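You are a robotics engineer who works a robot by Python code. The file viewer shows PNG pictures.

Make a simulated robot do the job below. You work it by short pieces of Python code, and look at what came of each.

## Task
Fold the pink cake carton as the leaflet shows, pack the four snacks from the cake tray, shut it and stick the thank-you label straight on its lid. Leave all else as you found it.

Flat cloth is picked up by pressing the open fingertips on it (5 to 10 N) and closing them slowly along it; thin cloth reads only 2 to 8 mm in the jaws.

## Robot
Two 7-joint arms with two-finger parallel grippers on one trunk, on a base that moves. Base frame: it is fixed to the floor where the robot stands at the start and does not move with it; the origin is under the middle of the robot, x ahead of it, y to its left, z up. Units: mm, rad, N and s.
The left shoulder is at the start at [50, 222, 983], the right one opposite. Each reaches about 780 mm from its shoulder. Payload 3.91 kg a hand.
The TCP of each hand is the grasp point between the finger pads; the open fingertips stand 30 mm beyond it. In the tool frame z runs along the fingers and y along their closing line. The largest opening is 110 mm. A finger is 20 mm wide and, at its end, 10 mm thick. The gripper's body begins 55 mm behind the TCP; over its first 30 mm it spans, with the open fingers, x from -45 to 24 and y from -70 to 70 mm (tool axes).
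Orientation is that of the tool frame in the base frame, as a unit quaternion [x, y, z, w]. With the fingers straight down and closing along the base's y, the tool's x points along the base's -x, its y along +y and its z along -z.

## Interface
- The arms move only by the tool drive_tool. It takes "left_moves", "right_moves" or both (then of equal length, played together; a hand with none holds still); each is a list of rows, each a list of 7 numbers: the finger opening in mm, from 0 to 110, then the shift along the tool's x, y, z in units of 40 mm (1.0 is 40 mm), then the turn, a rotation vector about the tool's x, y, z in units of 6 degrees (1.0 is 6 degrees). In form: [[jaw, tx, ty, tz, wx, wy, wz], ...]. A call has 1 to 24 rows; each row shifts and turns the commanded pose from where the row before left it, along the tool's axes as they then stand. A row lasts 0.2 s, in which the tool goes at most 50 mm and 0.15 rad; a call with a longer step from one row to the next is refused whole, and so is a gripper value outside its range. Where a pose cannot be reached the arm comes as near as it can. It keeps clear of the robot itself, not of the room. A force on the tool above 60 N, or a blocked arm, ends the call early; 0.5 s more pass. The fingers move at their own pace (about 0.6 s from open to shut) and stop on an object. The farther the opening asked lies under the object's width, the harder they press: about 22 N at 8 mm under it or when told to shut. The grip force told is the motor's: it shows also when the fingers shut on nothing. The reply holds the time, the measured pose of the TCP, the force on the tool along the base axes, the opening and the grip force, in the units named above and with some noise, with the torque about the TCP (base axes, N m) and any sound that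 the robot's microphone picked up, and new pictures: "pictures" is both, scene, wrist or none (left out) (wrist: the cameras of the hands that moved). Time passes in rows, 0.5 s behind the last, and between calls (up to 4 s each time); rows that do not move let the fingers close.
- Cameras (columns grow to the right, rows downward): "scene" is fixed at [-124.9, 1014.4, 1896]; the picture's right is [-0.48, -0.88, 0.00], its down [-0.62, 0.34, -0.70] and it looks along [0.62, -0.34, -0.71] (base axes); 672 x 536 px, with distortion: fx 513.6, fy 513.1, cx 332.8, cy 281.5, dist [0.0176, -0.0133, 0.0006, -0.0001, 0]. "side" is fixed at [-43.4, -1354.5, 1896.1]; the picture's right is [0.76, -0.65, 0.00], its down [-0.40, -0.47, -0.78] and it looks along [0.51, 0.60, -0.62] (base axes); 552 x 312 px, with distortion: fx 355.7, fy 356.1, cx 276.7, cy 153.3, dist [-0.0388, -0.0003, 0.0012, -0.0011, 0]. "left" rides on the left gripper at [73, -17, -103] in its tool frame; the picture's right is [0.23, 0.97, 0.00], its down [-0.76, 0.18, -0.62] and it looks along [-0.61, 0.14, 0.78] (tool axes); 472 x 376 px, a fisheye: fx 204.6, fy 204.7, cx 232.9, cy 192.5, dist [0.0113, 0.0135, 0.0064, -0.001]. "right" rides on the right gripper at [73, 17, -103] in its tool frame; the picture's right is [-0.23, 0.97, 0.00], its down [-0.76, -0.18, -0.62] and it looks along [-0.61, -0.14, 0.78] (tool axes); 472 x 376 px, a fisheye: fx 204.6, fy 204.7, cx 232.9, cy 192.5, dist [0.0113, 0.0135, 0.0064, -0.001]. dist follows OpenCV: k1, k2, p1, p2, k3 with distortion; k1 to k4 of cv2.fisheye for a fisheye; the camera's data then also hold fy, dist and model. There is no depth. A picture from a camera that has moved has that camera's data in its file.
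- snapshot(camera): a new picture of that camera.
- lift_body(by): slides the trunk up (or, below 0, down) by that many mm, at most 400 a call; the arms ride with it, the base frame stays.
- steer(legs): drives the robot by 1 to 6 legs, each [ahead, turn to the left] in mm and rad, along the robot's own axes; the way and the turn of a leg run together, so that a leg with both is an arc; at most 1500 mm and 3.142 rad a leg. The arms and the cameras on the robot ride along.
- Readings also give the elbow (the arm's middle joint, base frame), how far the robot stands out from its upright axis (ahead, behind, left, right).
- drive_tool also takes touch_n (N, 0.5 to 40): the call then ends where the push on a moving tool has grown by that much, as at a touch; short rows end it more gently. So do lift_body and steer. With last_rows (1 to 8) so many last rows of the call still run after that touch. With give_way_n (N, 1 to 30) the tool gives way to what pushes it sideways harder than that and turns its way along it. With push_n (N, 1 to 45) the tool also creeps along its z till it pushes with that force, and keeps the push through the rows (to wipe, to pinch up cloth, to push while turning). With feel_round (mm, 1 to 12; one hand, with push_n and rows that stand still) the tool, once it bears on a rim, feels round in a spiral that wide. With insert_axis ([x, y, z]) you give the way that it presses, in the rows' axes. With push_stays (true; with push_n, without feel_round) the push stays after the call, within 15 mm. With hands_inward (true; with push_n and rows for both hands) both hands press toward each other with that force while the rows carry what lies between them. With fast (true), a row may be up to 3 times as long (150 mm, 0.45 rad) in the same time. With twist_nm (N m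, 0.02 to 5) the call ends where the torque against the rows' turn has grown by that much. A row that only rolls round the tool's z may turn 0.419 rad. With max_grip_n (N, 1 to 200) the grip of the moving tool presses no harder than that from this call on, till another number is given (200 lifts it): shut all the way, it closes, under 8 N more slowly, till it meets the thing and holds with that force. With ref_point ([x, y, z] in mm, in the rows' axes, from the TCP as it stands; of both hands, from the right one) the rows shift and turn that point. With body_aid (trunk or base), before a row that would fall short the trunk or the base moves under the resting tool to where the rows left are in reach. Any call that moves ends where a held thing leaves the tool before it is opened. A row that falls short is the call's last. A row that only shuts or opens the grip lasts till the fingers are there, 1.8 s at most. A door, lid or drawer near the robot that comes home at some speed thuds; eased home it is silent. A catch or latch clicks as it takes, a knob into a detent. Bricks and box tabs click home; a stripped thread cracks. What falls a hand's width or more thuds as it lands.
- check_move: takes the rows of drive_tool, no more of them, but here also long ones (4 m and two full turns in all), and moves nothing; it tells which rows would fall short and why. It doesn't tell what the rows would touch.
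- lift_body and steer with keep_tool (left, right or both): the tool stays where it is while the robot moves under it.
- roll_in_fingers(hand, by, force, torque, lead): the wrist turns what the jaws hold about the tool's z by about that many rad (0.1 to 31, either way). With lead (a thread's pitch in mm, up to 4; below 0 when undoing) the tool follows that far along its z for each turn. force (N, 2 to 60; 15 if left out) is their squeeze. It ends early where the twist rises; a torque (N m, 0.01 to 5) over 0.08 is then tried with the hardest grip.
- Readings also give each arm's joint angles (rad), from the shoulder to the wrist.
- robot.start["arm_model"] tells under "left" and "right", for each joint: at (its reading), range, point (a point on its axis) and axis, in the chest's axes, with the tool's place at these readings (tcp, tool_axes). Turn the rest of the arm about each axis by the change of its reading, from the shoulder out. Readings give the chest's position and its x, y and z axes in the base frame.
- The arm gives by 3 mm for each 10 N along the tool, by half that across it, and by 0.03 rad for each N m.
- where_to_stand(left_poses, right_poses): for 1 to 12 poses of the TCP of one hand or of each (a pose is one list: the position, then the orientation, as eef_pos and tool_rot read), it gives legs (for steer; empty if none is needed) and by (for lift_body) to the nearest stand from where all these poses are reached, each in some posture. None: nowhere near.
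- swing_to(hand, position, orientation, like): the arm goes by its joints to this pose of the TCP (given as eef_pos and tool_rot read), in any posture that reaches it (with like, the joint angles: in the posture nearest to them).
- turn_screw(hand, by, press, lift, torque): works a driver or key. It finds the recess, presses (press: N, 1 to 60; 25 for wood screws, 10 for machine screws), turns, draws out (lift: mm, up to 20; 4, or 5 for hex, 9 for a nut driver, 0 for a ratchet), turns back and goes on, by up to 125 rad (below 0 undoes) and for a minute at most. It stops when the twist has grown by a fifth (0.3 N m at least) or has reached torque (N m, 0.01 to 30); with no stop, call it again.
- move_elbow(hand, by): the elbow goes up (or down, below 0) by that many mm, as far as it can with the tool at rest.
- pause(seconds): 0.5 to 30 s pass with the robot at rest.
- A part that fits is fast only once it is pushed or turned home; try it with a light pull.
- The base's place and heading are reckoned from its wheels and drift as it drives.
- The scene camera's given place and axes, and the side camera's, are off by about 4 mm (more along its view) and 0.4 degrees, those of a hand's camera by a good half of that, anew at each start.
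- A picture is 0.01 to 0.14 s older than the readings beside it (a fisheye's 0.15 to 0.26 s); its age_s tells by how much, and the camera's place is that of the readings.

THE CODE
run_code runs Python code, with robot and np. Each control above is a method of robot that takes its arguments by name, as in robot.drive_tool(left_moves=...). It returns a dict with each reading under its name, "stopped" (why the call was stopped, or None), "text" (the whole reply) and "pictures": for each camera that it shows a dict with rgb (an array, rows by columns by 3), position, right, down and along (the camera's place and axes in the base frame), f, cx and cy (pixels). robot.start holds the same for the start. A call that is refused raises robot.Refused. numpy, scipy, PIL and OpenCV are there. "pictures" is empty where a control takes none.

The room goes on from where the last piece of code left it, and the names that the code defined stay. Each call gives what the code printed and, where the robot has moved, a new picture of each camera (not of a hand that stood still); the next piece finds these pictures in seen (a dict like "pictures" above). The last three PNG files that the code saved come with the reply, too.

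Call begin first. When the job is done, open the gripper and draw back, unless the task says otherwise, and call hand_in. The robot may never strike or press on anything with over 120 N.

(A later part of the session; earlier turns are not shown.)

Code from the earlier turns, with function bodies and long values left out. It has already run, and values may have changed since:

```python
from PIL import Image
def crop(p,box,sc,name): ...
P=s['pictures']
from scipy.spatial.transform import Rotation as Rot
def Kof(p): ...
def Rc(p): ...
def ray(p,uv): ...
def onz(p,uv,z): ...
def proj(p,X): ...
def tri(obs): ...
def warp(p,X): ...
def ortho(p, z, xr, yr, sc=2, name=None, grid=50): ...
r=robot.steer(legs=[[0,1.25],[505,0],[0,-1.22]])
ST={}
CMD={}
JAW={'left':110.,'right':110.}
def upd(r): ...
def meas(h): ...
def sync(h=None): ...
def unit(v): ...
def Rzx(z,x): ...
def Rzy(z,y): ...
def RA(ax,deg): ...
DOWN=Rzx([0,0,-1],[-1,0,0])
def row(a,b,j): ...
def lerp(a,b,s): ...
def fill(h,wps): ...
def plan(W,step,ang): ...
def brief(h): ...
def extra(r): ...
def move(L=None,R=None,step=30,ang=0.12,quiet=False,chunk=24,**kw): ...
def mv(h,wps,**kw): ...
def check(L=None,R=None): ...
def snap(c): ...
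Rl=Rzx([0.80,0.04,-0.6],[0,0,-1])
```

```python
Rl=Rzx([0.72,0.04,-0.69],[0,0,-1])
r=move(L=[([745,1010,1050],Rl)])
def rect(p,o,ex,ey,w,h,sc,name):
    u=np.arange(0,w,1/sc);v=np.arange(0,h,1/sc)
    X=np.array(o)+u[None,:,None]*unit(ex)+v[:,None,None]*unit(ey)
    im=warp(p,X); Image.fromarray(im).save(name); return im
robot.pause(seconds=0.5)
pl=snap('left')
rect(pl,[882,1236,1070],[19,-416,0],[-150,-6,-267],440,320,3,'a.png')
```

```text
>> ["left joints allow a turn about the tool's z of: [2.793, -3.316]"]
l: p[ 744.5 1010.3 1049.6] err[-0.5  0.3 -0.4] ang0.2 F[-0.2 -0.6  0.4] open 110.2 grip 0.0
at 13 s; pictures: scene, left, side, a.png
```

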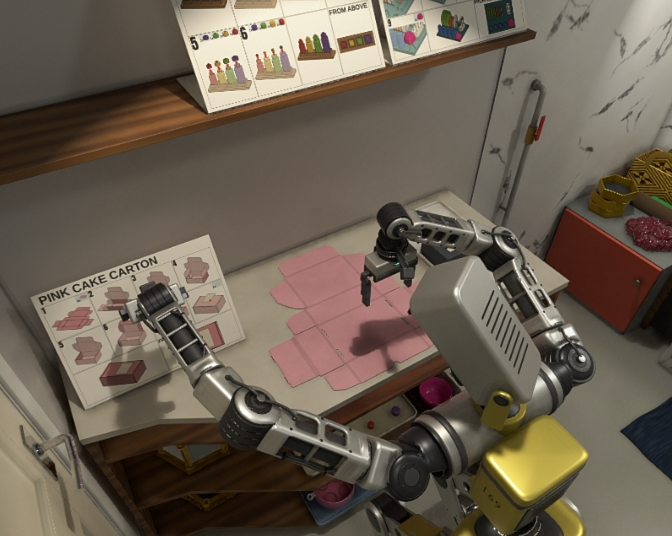

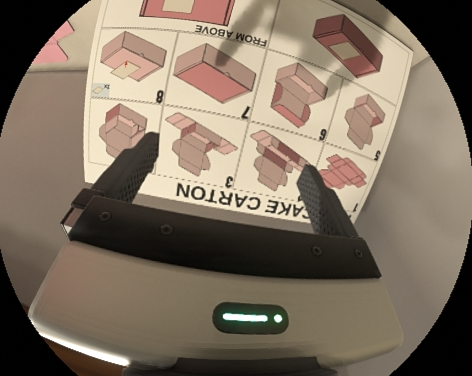

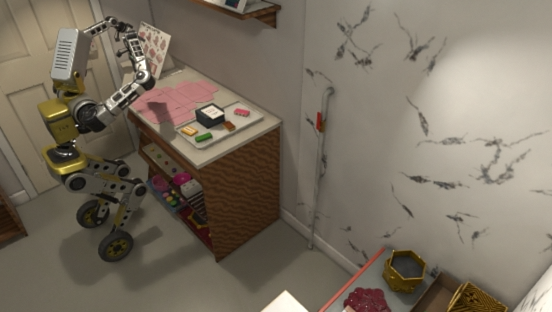

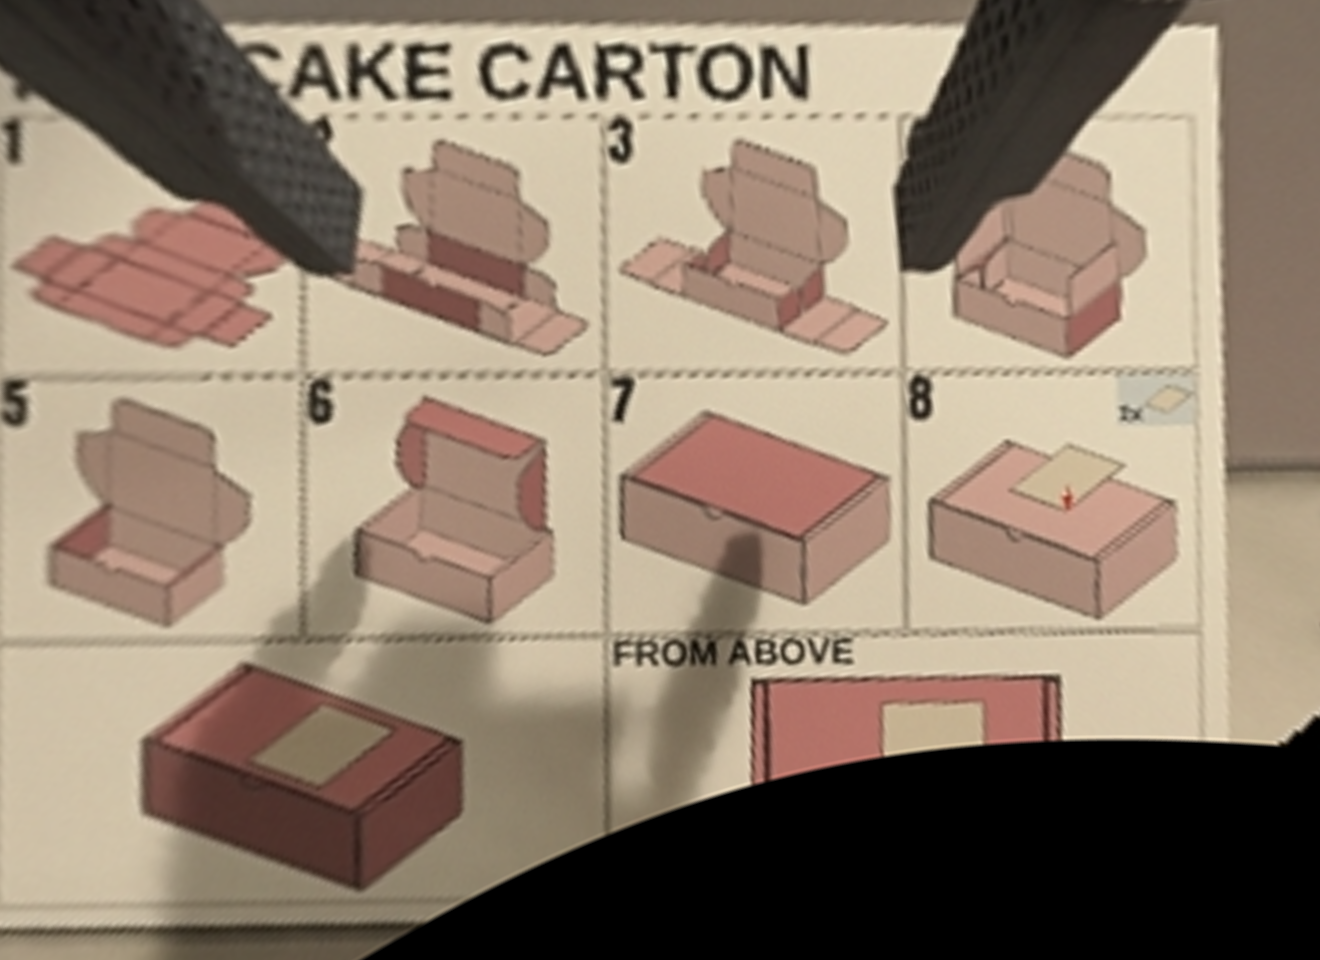

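```python
def extra(r):
    keys=('time:','left_','right_','trunk travel','robot x','stands out','chest ','left joints allow','right joints allow')
    return [l for l in r['text'].split('\n') if l.strip() and not l.startswith(keys)]
Rl=Rzx([0.85,0.04,-0.52],[0,0,-1])
r=move(L=[([765,985,1095],Rl)])
robot.pause(seconds=0.5)
pl1=snap('left')
rect(pl1,[882,1236,1070],[19,-416,0],[-150,-6,-267],440,220,3.2,'a.png')
Rl=Rzx([0.65,0.04,-0.75],[0,0,-1])
r=move(L=[([720,950,1050],Rl),([700,935,950],Rl)])
robot.pause(seconds=0.5)
pl2=snap('left')
rect(pl2,[882,1236,1070],[19,-416,0],[-150,-6,-267],440,320,3,'b.png')
```

```text
l: p[ 766.   984.7 1094.8] err[ 1.  -0.3 -0.2] ang0.4 F[ 0.3 -0.3  0. ] open 110.2 grip 0.1
l: p[701.6 934.  949. ] err[ 1.6 -1.  -1. ] ang0.3 F[ 0.2 -0.1  0.1] open 110.2 grip 0.0
at 16 s; pictures: scene, left, side, a.png, b.png
```

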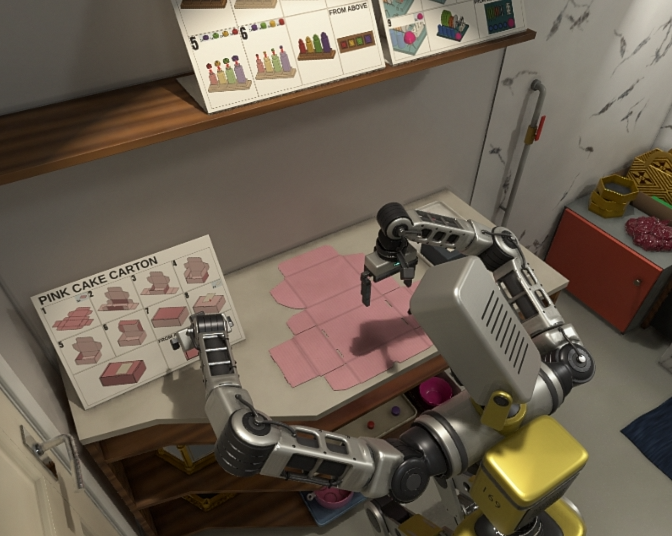

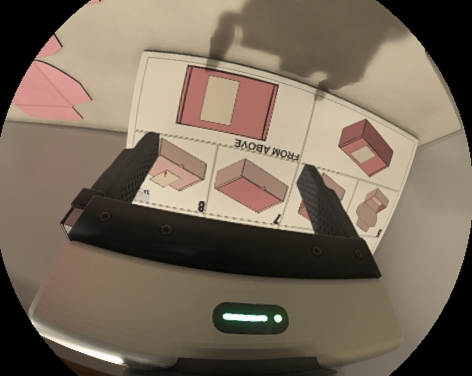

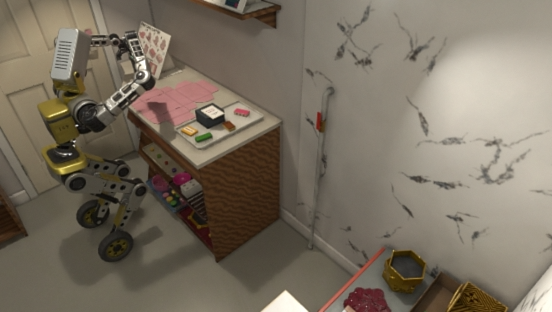

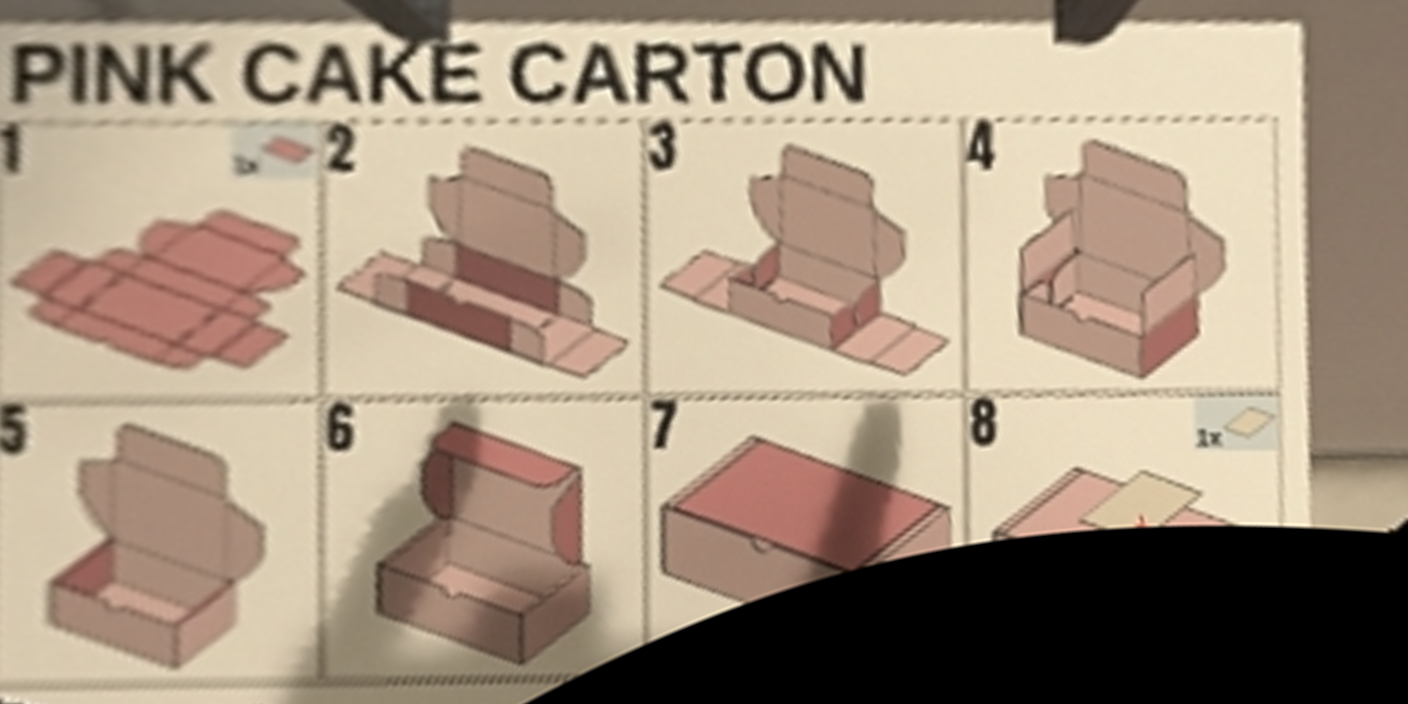

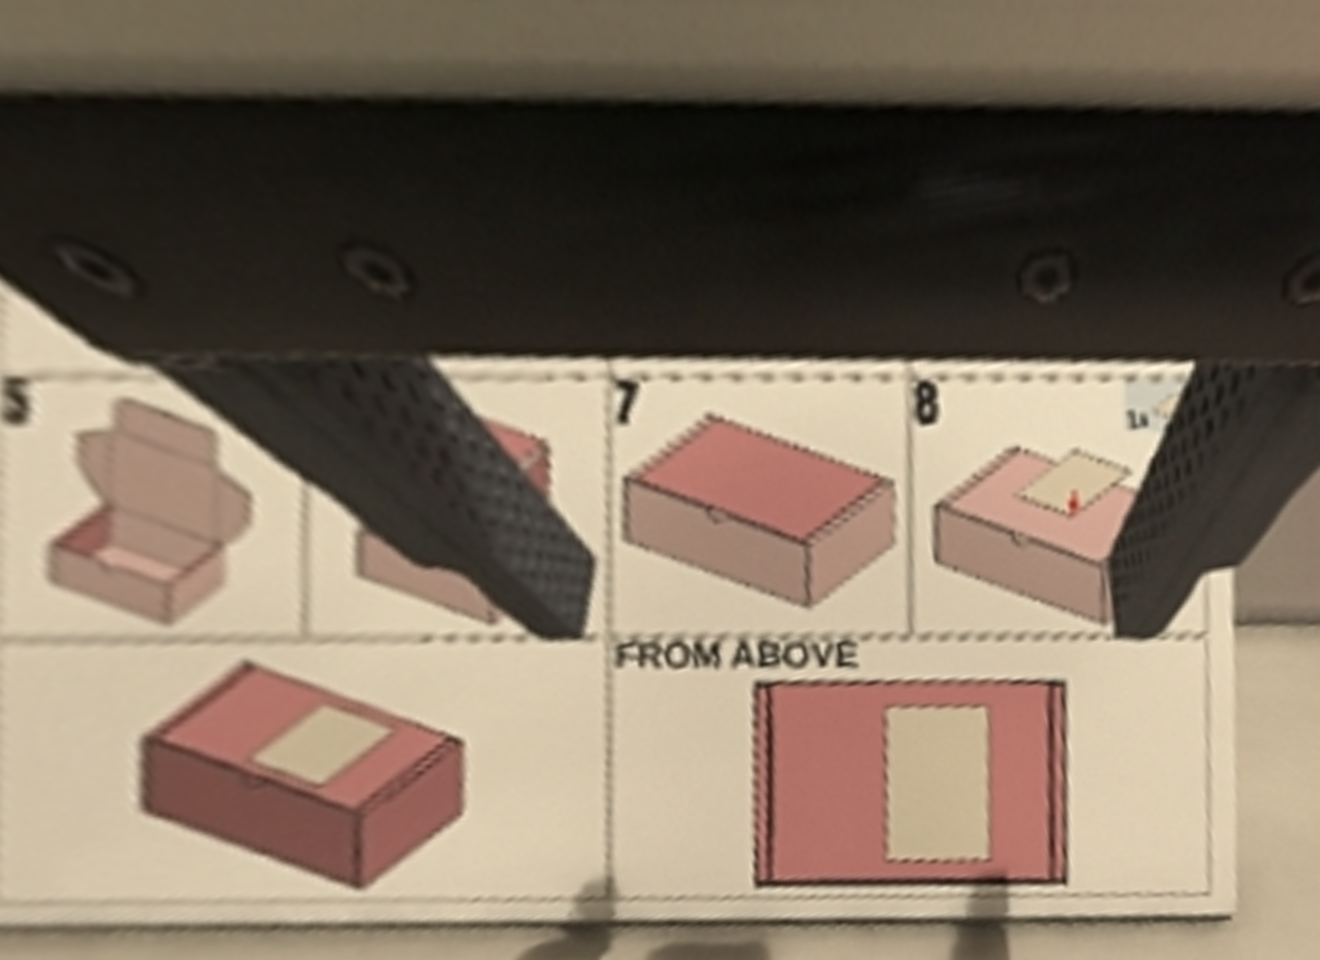

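```python
r=move(L=[([640,880,1000],None),([620,760,930],DOWN)],R=[([560,400,1000],DOWN),([620,300,930],DOWN)])
robot.pause(seconds=0.5)
pl=snap('left');pr=snap('right')
ortho(pl,802,(460,800),(540,900),3.3,'a.png')
ortho(pr,802,(460,800),(160,520),3.3,'b.png')
```

```text
l: p[620.1 759.  933.2] err[ 0.1 -1.   3.2] ang0.1 F[ 0.   0.4 -0.1] open 110.2 grip 0.1
r: p[619.3 298.2 930.6] err[-0.7 -1.8  0.6] ang0.2 F[ 0.   0.1 -0.4] open 109.8 grip 0.0
at 19 s; pictures: scene, right, left, side, a.png, b.png
```

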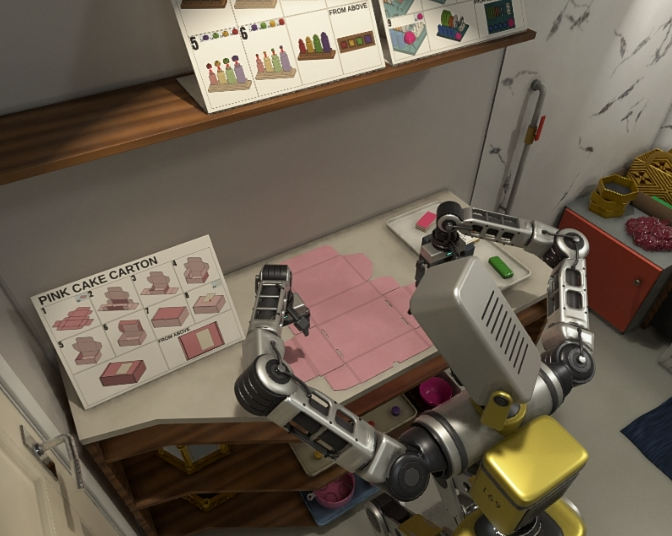

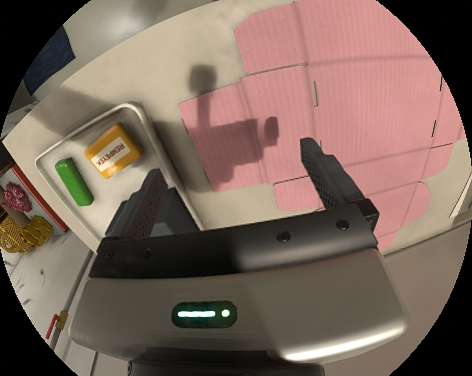

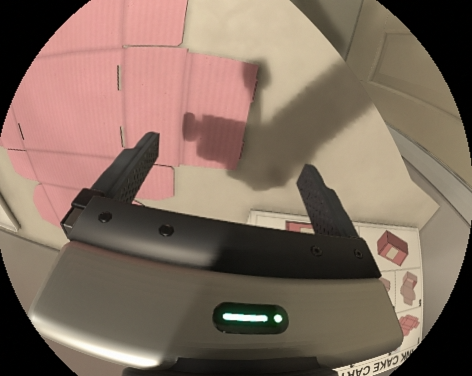

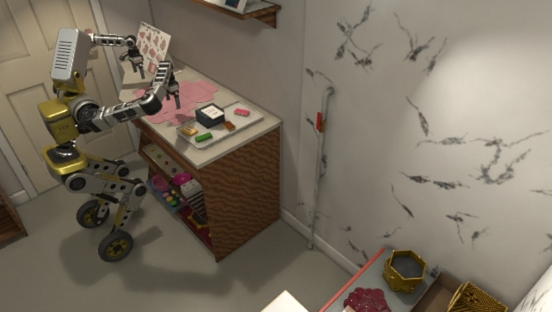

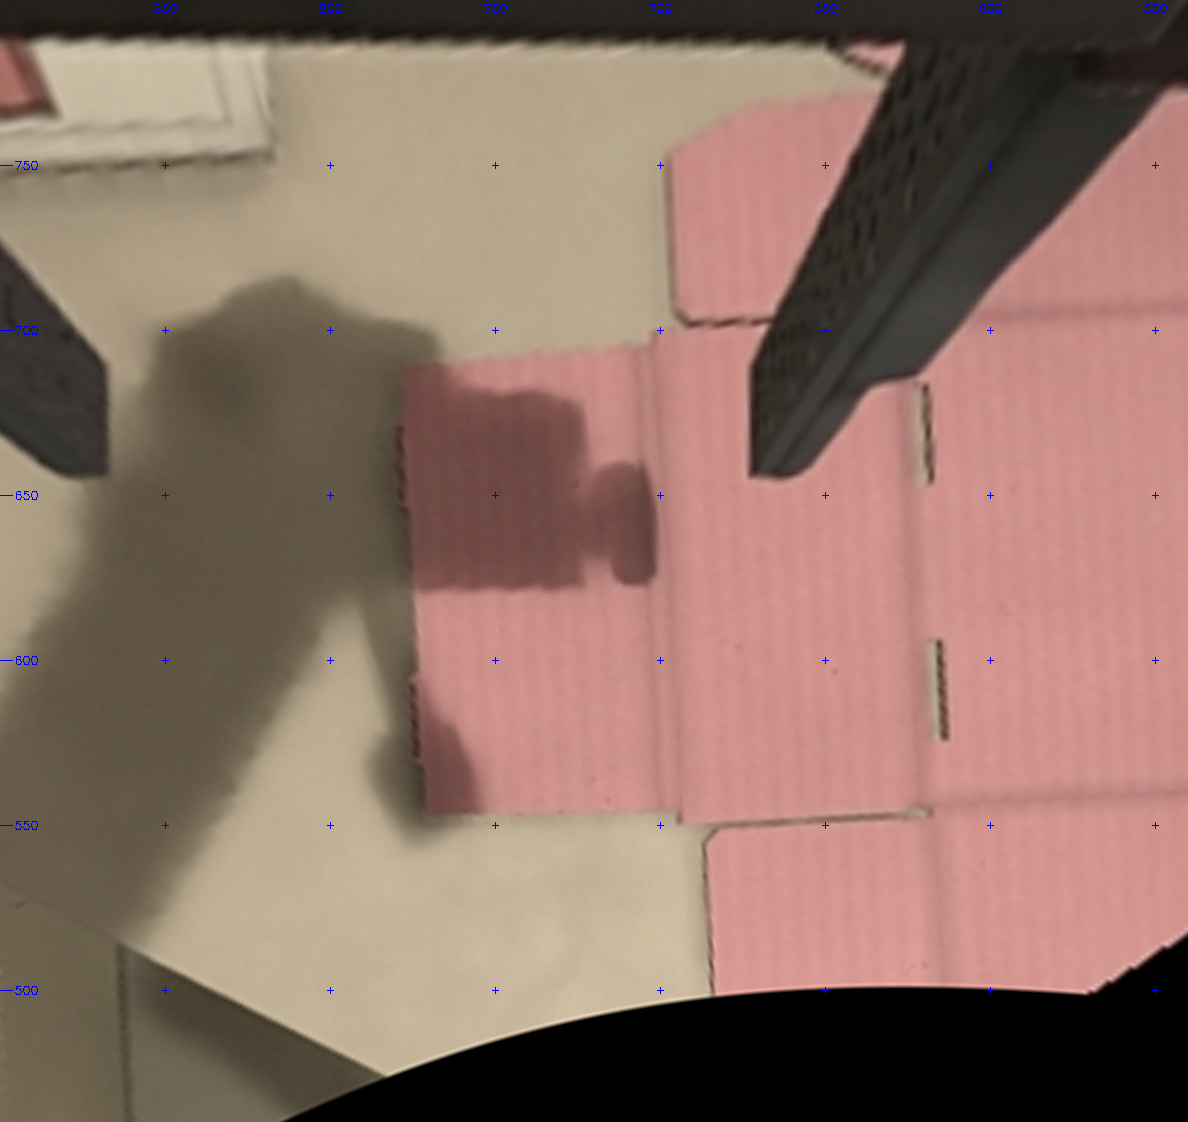

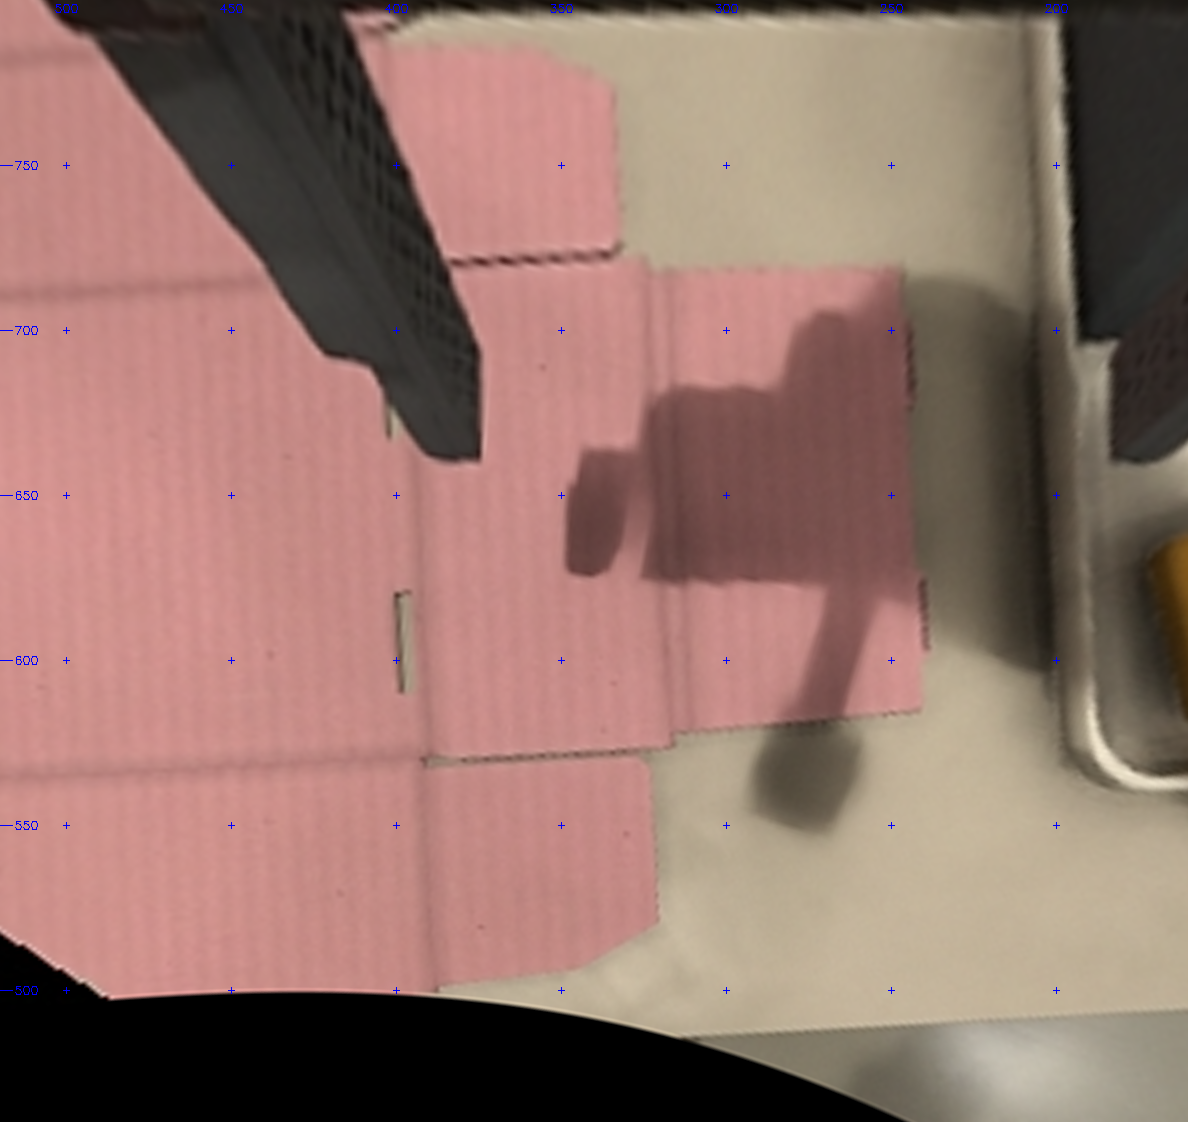

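```python
for i in range(4):
    r=upd(robot.drive_tool(left_moves=[[0,0,0,0,0,0,0]]*2,right_moves=[[0,0,0,0,0,0,0]]*2)); print(r['time'],r['left_eef_pos'],r['right_eef_pos'],r['left_opening'],r['left_grip_force'])
JAW['left']=JAW['right']=0
sync()
move(L=[([600,810,850],DOWN)])
r=move(L=[([600,810,820],DOWN)],step=2,touch_n=3)
print(r['text'])
r=upd(robot.pause(seconds=1)); print(brief('left'))
```

```text
20.5 [620.0, 758.7, 932.9] [618.4, 298.2, 928.8] 0.0 17.0
21.0 [620.0, 758.7, 932.8] [618.4, 298.2, 928.8] 0.0 17.0
21.5 [620.0, 758.7, 932.8] [618.4, 298.2, 928.8] 0.0 17.5
22.0 [620.0, 758.7, 932.8] [618.4, 298.2, 928.8] 0.0 16.9
l: p[600.1 809.4 849.5] err[ 0.1 -0.6 -0.5] ang0.2 F[-0.7  0.4  0.9] open 0.0 grip 17.5
  >> ["stopped in row 11 (left hand): the force on the tool changed by as much as was asked; the commanded pose now lies on the row's line, as far along as the tool got"]
STOPPED stopped in row 11 (left hand): the force on the tool changed by as much as was asked; the commanded pose now lies on the row's line, as far along as the tool got
l: p[599.9 810.9 830.5] err[-0.1  0.9 10.5] ang0.2 F[-0.6 -0.1  0.4] open 0.0 grip 17.5
time: 26.0
left_eef_pos: [599.9, 810.9, 830.5]
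left_tool_rot: [0.001, 1.0, 0.0, -0.001]
left_force: [-0.6, -0.1, 0.4]
left_ft_torque: [0.04, -0.02, -0.01]
left_opening: 0.0
left_grip_force: 17.5
left_joint angles: [-0.876, 2.346, 0.686, 1.655, 2.035, -1.223, 0.504]
left_elbow: [353.6, 925.3, 1111.9]
right_eef_pos: [618.4, 298.1, 928.7]
right_tool_rot: [-0.001, 1.0, 0.0, 0.001]
right_force: [0.3, -0.2, 0.3]
right_ft_torque: [0.03, -0.02, -0.02]
right_opening: 0.2
right_grip_force: 17.1
right_joint angles: [1.988, 0.787, -1.698, 1.635, -1.267, 1.719, -2.232]
right_elbow: [428.7, 83.1, 1071.5]
left joints allow a turn about the tool's z of: [3.491, -2.618]
trunk travel left (down, up): [-225.0, 258.0]
robot x, y, heading: [149.3, 487.7, 0.057]
stands out: [515.0, 293.0, 500.0, 485.0]
chest position: [149.3, 490.1, 981.4]
chest axes: [[0.9983, 0.0577, 0.0001], [-0.0577, 0.9983, 0.0], [-0.0001, 0.0, 1.0]]
stopped in row 11 (left hand): the force on the tool changed by as much as was asked; the commanded pose now lies on the row's line, as far along as the tool got
l: p[600.  810.9 830.5] err[0.1 0.  0. ] ang0.0 F[ 0.2 -0.4  0.3] open 0.0 grip 17.4
at 27 s; pictures: scene, right, left, side
```

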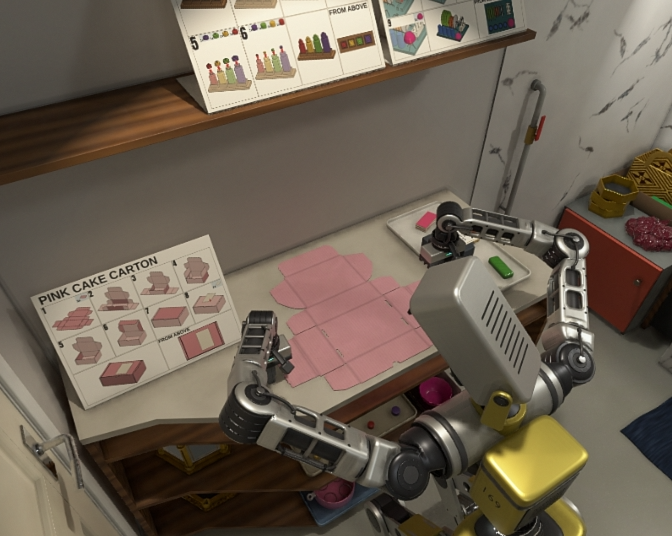

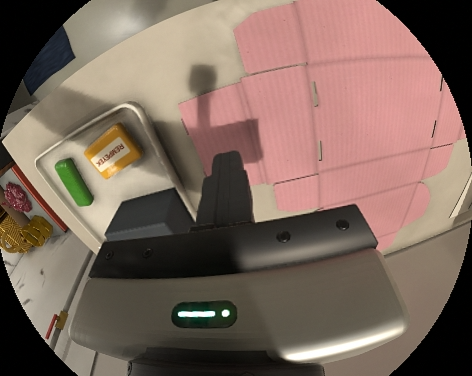

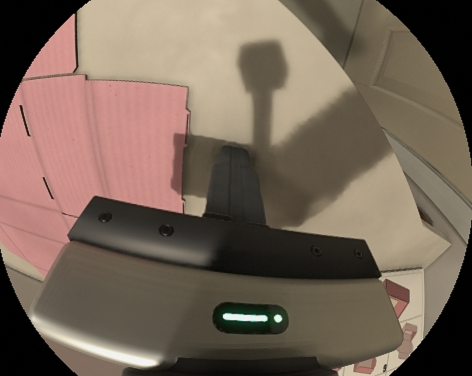

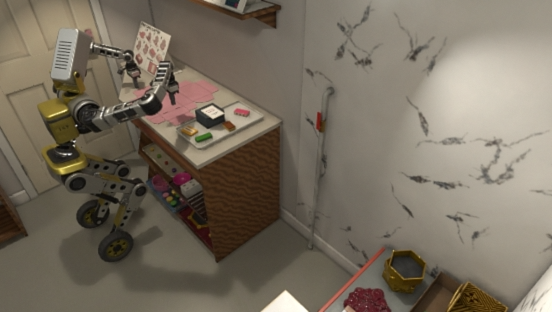

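```python
def yaw(d): return RA([0,0,1],d)
def view(h):
    upd(robot.pause(seconds=0.6))
    r=robot.snapshot(camera=h); p=r['pictures'][h]; p['tool']=meas(h); return p
VL=[];VR=[]
move(L=[([600,800,950],DOWN)],R=[([560,200,1000],DOWN)])
for pos,Rm in [([620,640,960],DOWN),([620,600,900],yaw(-50)@DOWN),([640,540,980],yaw(-100)@DOWN),([600,560,900],yaw(40)@DOWN),([640,600,930],RA([0,1,0],-30)@DOWN),([620,680,900],RA([1,0,0],-35)@yaw(-90)@DOWN)]:
    move(L=[(pos,Rm)]); VL.append(view('left'))
move(L=[([560,800,980],DOWN)])
for pos,Rm in [([620,380,960],DOWN),([620,420,900],yaw(50)@DOWN),([640,470,980],yaw(100)@DOWN),([600,450,900],yaw(-40)@DOWN),([640,420,930],RA([0,1,0],-30)@DOWN),([620,340,900],RA([1,0,0],35)@yaw(90)@DOWN)]:
    move(R=[(pos,Rm)]); VR.append(view('right'))
move(R=[([560,260,980],DOWN)])
ims=[ortho(p,802,(460,1010),(220,800),0.75,None,0) for p in VL+VR]
Image.fromarray(np.vstack([np.hstack(ims[i*4:i*4+4]) for i in range(3)])).save('a.png')
```

```text
l: p[600.6 798.8 948.6] err[ 0.6 -1.2 -1.4] ang0.2 F[1.4 0.3 0.2] open 0.0 grip 17.3
r: p[ 559.7  200.6 1002. ] err[-0.3  0.6  2. ] ang0.2 F[-0.4  0.1  0.5] open 0.2 grip 17.9
  >> ['left hand out of reach, approached as far as the arm can: row 5 (row 5: joint 1, 2 at its end (1 is at the shoulder); short by 9.0 mm and 0.0 rad)']
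l: p[617.5 674.5 957.5] err[-2.5 34.5 -2.5] ang0.1 F[-0.4 -0.1  0.4] open 0.0 grip 17.8
  >> ['left hand out of reach, approached as far as the arm can: row 2 (row 2: joint 1, 2 at its end (1 is at the shoulder); short by 5.0 mm and 0.052 rad)']
l: p[614.4 669.2 945.1] err[-5.6 69.2 45.1] ang40.7 F[-0.4 -0.7 -1.4] open 0.0 grip 18.3
  >> ['left hand out of reach, approached as far as the arm can: row 1 (row 1: joint 1, 2 at its end (1 is at the shoulder); short by 11.0 mm and 0.087 rad)']
l: p[615.  668.6 946.8] err[-25.  128.6 -33.2] ang89.9 F[ 0.5 -0.9  1. ] open 0.0 grip 16.8
  >> ['left hand out of reach, approached as far as the arm can: row 9 (row 9: joint 1, 2 at its end (1 is at the shoulder); short by 5.0 mm and 0.122 rad)']
l: p[605.7 653.8 916.9] err[ 5.7 93.8 16.9] ang3.0 F[ 0.   0.1 -0.4] open 0.0 grip 17.3
l: p[643.4 697.4 947.6] err[ 3.4 97.4 17.6] ang2.8 F[-0.5 -0.6  0.3] open 0.0 grip 17.1
l: p[619.2 776.2 915.6] err[-0.8 96.2 15.6] ang3.3 F[-0.1  0.1  0.1] open 0.0 grip 17.5
l: p[552.7 892.1 993.7] err[-7.3 92.1 13.7] ang3.2 F[ 0.2 -0.2 -0.2] open 0.0 grip 16.9
r: p[621.3 377.9 962.9] err[ 1.3 -2.1  2.9] ang0.1 F[-0.5  0.1  0.5] open 0.2 grip 17.1
r: p[621.  419.9 902. ] err[ 1.  -0.1  2. ] ang0.2 F[-0.6  0.5  0.3] open 0.2 grip 16.7
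  >> ['right hand out of reach, approached as far as the arm can: row 2 (row 2: joint 7 at its end (1 is at the shoulder); short by 6.0 mm and 0.052 rad)']
r: p[623.2 427.5 916.8] err[-16.8 -42.5 -63.2] ang40.9 F[0.  0.5 0. ] open 0.2 grip 17.0
r: p[581.8 441.6 836.9] err[-18.2  -8.4 -63.1] ang40.8 F[0.5 0.2 0.4] open 0.2 grip 18.0
r: p[592.3 391.1 865.6] err[-47.7 -28.9 -64.4] ang40.9 F[-0.1 -0.3 -1.2] open 0.2 grip 16.9
r: p[524.8 345.1 837.6] err[-95.2   5.1 -62.4] ang41.0 F[-0.3  0.2  0.7] open 0.2 grip 17.0
r: p[426.6 324.4 917.2] err[-133.4   64.4  -62.8] ang41.2 F[0.2 0.  0.1] open 0.2 grip 17.3
at 67 s; pictures: scene, right, left, side, a.png
```

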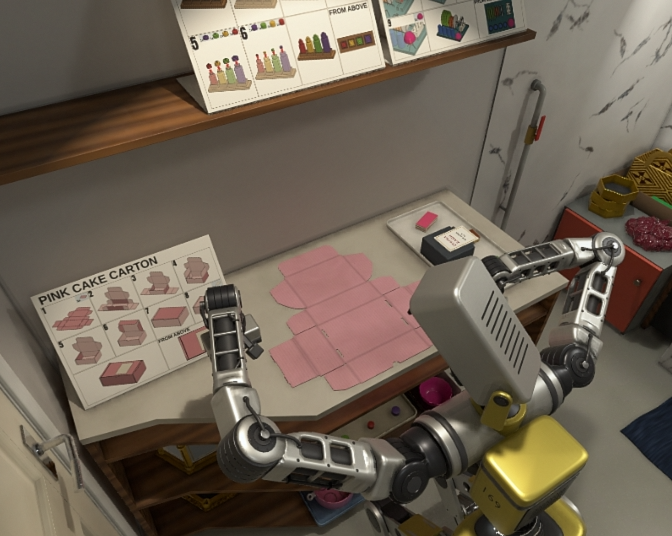

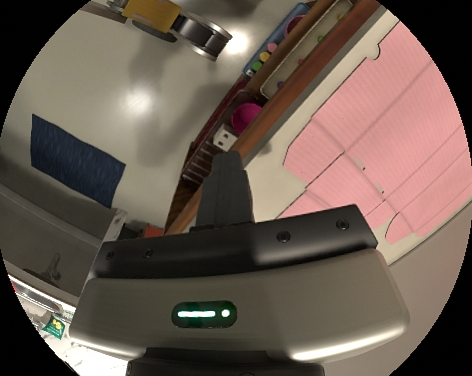

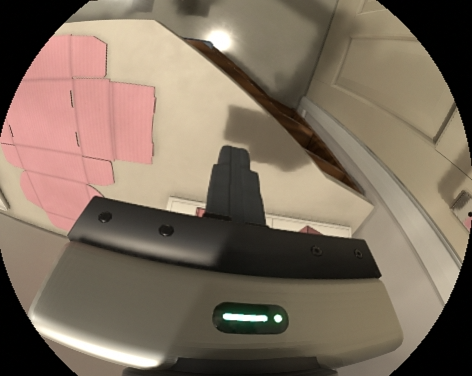

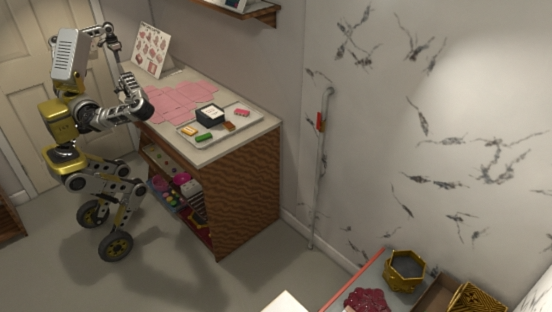

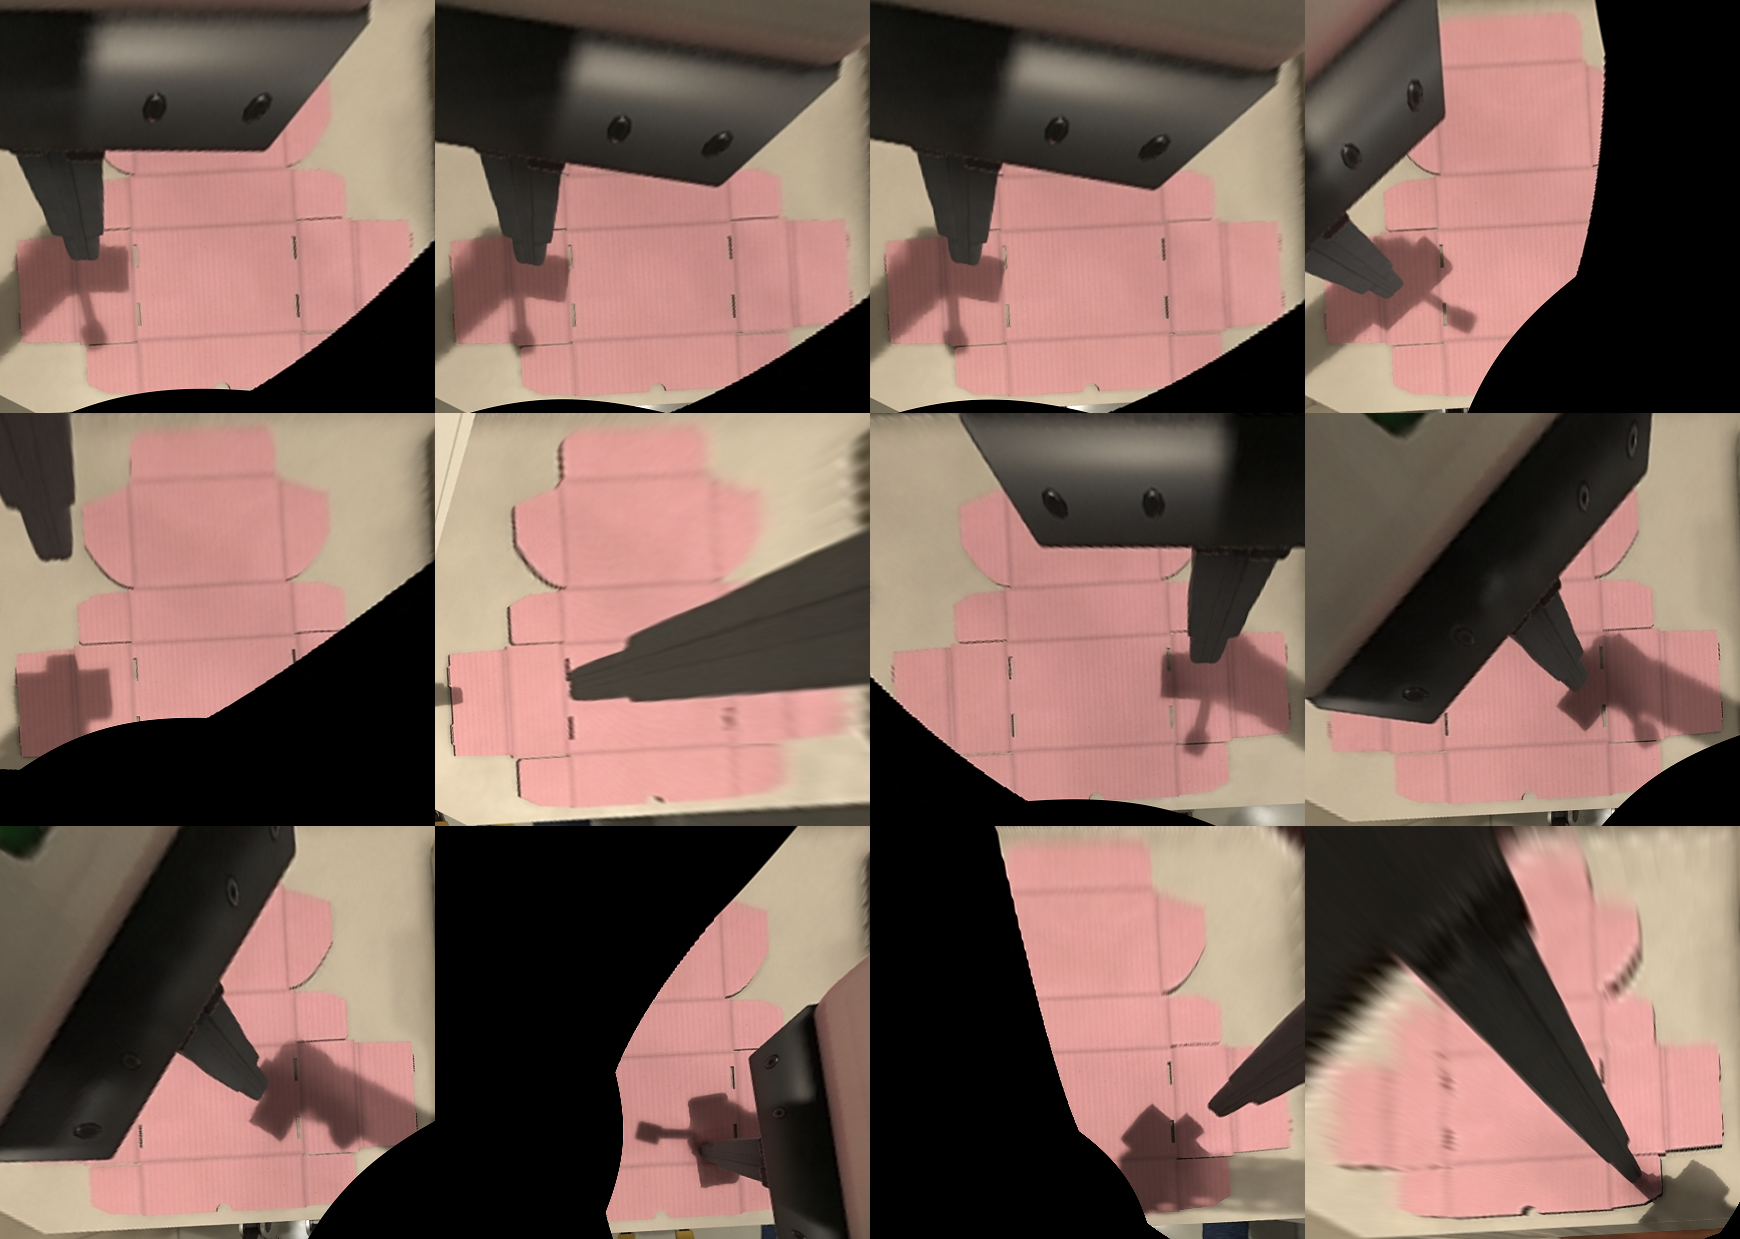

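```python
class Short(Exception): pass
def _args(seq,i,j,start):
    args={}
    for h in seq:
        a=start[h];rows=[]
        for b in seq[h][i:j]: rows.append(row(a,b,b[2]));a=b
        args[h+'_moves']=rows
    return args
def move(L=None,R=None,step=30,ang=0.12,quiet=False,chunk=24,pre=True,soft=False,**kw):
    W={h:w for h,w in (('left',L),('right',R)) if w is not None}
    seq=plan(W,step,ang); n=len(next(iter(seq.values())))
    for i in range(0,n,chunk):
        args=_args(seq,i,i+chunk,CMD)
        if pre:
            c=robot.check_move(**args)['text']
            if 'every row is in reach' not in c: raise Short('precheck: '+c)
        r=upd(robot.drive_tool(**args,**kw))
        for h in W:
            b=seq[h][i:i+chunk][-1];CMD[h]=(b[0],b[1]);JAW[h]=b[2]
        ex=extra(r)
        if ex and not (quiet and soft): print('  >>',[e[:230] for e in ex])
        bad=any('out of reach' in e or 'short' in e for e in ex)
        if r['stopped'] or bad:
            for h in W:
                sync(h)
                if not quiet: print(brief(h))
            if bad or not soft: raise Short('stopped')
            return r
        for h in W:
            if np.linalg.norm(meas(h)[0]-CMD[h][0])>14 and 'push_n' not in kw:
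                print(brief(h)); sync(h); raise Short('diverged')
    if not quiet:
        for h in W: print(brief(h))
    return r
upd(robot.pause(seconds=0.5)); sync()
AM=robot.start['arm_model']
def chest(): return np.array(ST['chest position'],float),np.array(ST['chest axes'],float).T
def fk(h,q,full=False):
    m=AM[h];R=np.eye(3);t=np.zeros(3);pts=[];axs=[]
    for i in range(7):
        a=np.array(m['axis'][i]);a=a/np.linalg.norm(a);p=np.array(m['point'][i])
        pts.append(R@p+t);axs.append(R@a)
        Ri=Rot.from_rotvec(a*(q[i]-m['at'][i])).as_matrix()
        t=t+R@(p-Ri@p);R=R@Ri
    c,C=chest()
    P_=C@(R@np.array(m['tcp'])+t)+c;R_=C@R@np.array(m['tool_axes']).T
    if full: return P_,R_,np.array(pts)@C.T+c,np.array(axs)@C.T
    return P_,R_
LIM=np.array(AM['left']['range'])
def ik(h,p,R,q0,it=60,null=0.15):
    q=np.array(q0,float);mid=LIM.mean(1);half=(LIM[:,1]-LIM[:,0])/2
    for k in range(it):
        P_,R_,pts,axs=fk(h,q,True)
        e=np.r_[(p-P_)/300,Rot.from_matrix(R@R_.T).as_rotvec()]
        J=np.vstack([np.cross(axs,P_-pts).T/300,axs.T])
        Ji=J.T@np.linalg.inv(J@J.T+1e-3*np.eye(6))
        dq=Ji@e
        if k<it-8: dq+=(np.eye(7)-Ji@J)@(-null*((q-mid)/half)**5)
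        dq*=min(1,0.4/(abs(dq).max()+1e-9))
        q=np.clip(q+dq,LIM[:,0],LIM[:,1])
        if null==0 and np.linalg.norm(e)<1e-3: break
    return q,np.linalg.norm(e)
def margin(q): return np.minimum(q-LIM[:,0],LIM[:,1]-q).min()
def qof(h): return np.array(ST[h+'_joint angles'])
def sols(h,p,R,n=30,show=True):
    out=[];rng=np.random.default_rng(0)
    for i in range(n):
        q,e=ik(h,np.array(p,float),R,rng.uniform(LIM[:,0],LIM[:,1]),80,0.3)
        if e<5e-3 and not any(abs(q-o).max()<0.6 for o in out): out.append(q)
    out.sort(key=lambda q:-margin(q))
    if show:
        for q in out: print(np.array2string(q,precision=2),'m%.2f'%margin(q),'elbow',fk(h,q,True)[2][3])
    return out
for h in ('left','right'):
    print(h,qof(h).tolist(),fk(h,qof(h))[0],meas(h)[0])
sols('left',[620,560,850],DOWN);print();sols('right',[620,450,850],DOWN);
```

```text
left [-0.468, 2.199, 0.663, 1.522, 2.126, -1.674, 0.323] [551.  892.1 993.1] [553.  892.3 993.8]
right [2.199, 0.986, -1.684, 2.388, -1.038, 1.607, -0.977] [425.5 325.8 916.4] [426.7 324.3 916.8]
[ 1.82  0.31 -1.73  1.45 -1.32  1.52 -2.08] m0.49 elbow [ 463.2  802.2 1050.6]
[ 1.77  0.31 -1.66  1.45  1.76 -1.57  1.07] m0.44 elbow [ 465.7  804.  1036.9]

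[ 1.83  0.39 -1.74  1.53 -1.33  1.51 -1.97] m0.49 elbow [ 490.9  192.1 1051.8]
at 67 s; pictures: scene, side
```

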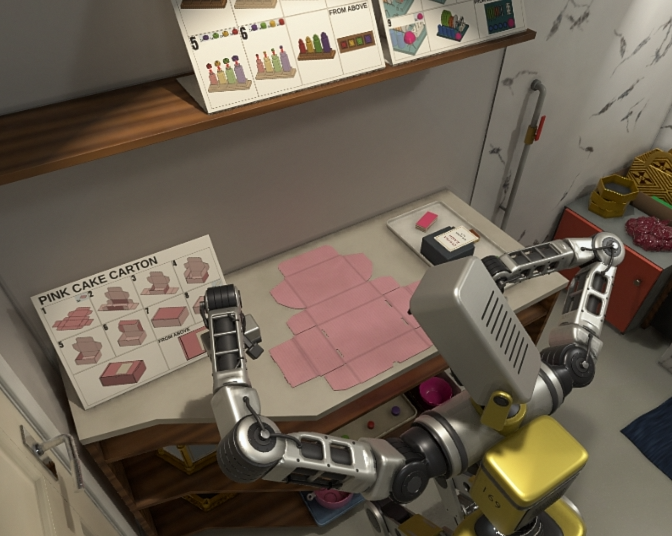

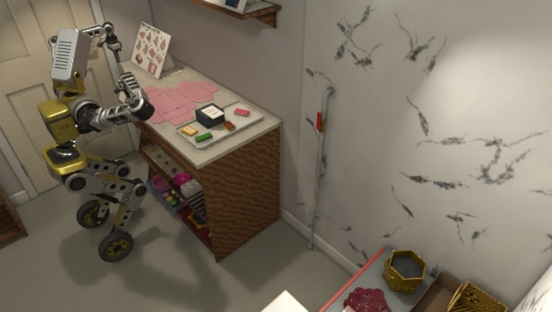

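```python
move(L=[([470,760,1080],DOWN)],R=[([430,300,1080],None)])
move(R=[([450,230,1080],DOWN)])
q0=np.array([1.8,0.4,-1.7,1.5,1.76,-1.57,1.0])
def swing(h,p,R,like=None):
    q,e=ik(h,np.array(p,float),R,q0 if like is None else like,60,0.15)
    print(h,np.array2string(q,precision=2),round(e,4))
    r=upd(robot.swing_to(hand=h,position=[float(x) for x in p],orientation=Rot.from_matrix(R).as_quat().tolist(),like=q.tolist()))
    CMD[h]=(np.array(p,float),R); print(extra(r),brief(h),qof(h).tolist())
    if r['stopped']: sync(h); raise Short('swing')
    return r
for h,p in (('left',[500,740,1060]),('right',[520,270,1060])):
    try: swing(h,p,DOWN)
    except robot.Refused as e: print('refused',e)
```

```text
l: p[ 470.2  760.2 1081.6] err[0.2 0.2 1.6] ang0.3 F[-0.3 -0.3 -0.3] open 0.0 grip 16.7
r: p[ 429.3  301.9 1080.8] err[-0.7  1.9  0.8] ang0.0 F[ 0.9 -0.6  0.4] open 0.2 grip 17.3
r: p[ 451.6  228.8 1079.4] err[ 1.6 -1.2 -0.6] ang0.7 F[-0.7  0.2  0.5] open 0.2 grip 17.3
left [ 2.39  0.86 -1.72  1.72  2.19 -1.95  0.89] 0.0
refused it found no way there; nothing moved
right [ 2.4   0.89 -1.72  1.75  2.19 -1.96  1.  ] 0.0
[] r: p[ 520.   271.2 1058.6] err[ 0.   1.2 -1.4] ang0.2 F[0.3 0.2 0.7] open 0.2 grip 17.4 [2.438, 0.888, -1.773, 1.745, 2.203, -1.941, 0.981]
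at 76 s; pictures: scene, right, left, side
```

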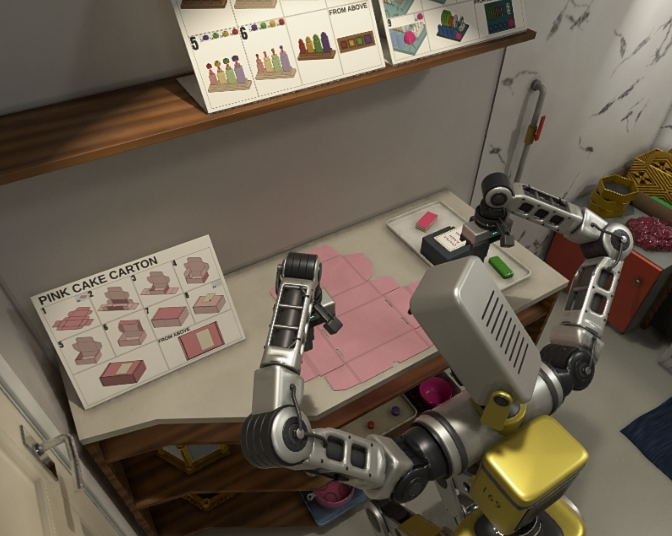

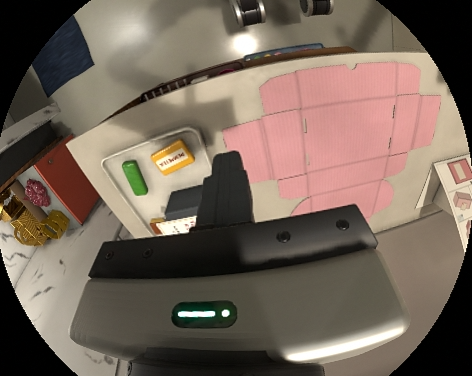

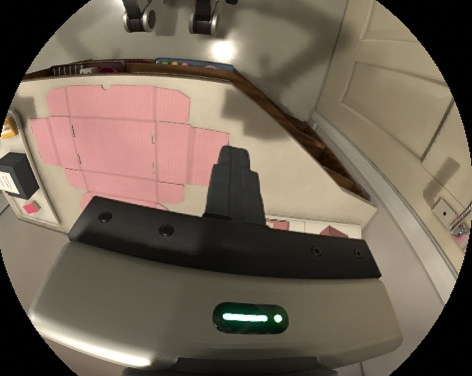

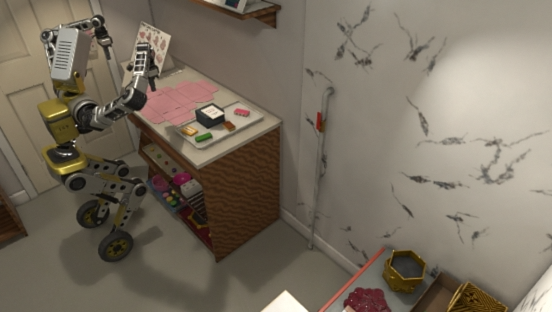

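```python
r=upd(robot.lift_body(by=100)); sync(); print(extra(r),brief('left'),qof('left').tolist())
move(L=[([400,930,1080],DOWN)]); print(qof('left').tolist(),ST['left_elbow'])
for q in ([0.9,1.57,-0.5,1.7,1.8,-1.8,0.3],[1.9,1.45,-1.5,1.7,1.8,-1.8,0.3]):
    qq,e=ik('left',np.array([400,930,1080.]),DOWN,q,60,0.05); print(np.array2string(qq,precision=2),e,fk('left',qq,True)[2][3])
```

```text
[] l: p[ 472.7  761.3 1180.4] err[0. 0. 0.] ang0.0 F[ 0.1 -0.3  0. ] open 0.0 grip 17.7 [-0.246, 2.354, 0.827, 1.742, 2.421, -1.791, 0.651]
l: p[ 399.3  929.6 1080.5] err[-0.7 -0.4  0.5] ang0.3 F[-0.7 -0.5  0.8] open 0.0 grip 17.3
[0.606, 1.82, -0.08, 1.972, 2.005, -1.965, 0.346] [147.3, 1002.5, 1152.3]
[ 1.31  1.56 -0.59  1.96  1.89 -2.01  0.46] 0.26103057558253245 [ 189.6 1011.9 1093.6]
[ 2.02  1.56 -1.31  1.96  1.89 -2.01  0.45] 0.24840841844025272 [ 187.7 1011.8 1095.6]
at 80 s; pictures: scene, right, left, side
```

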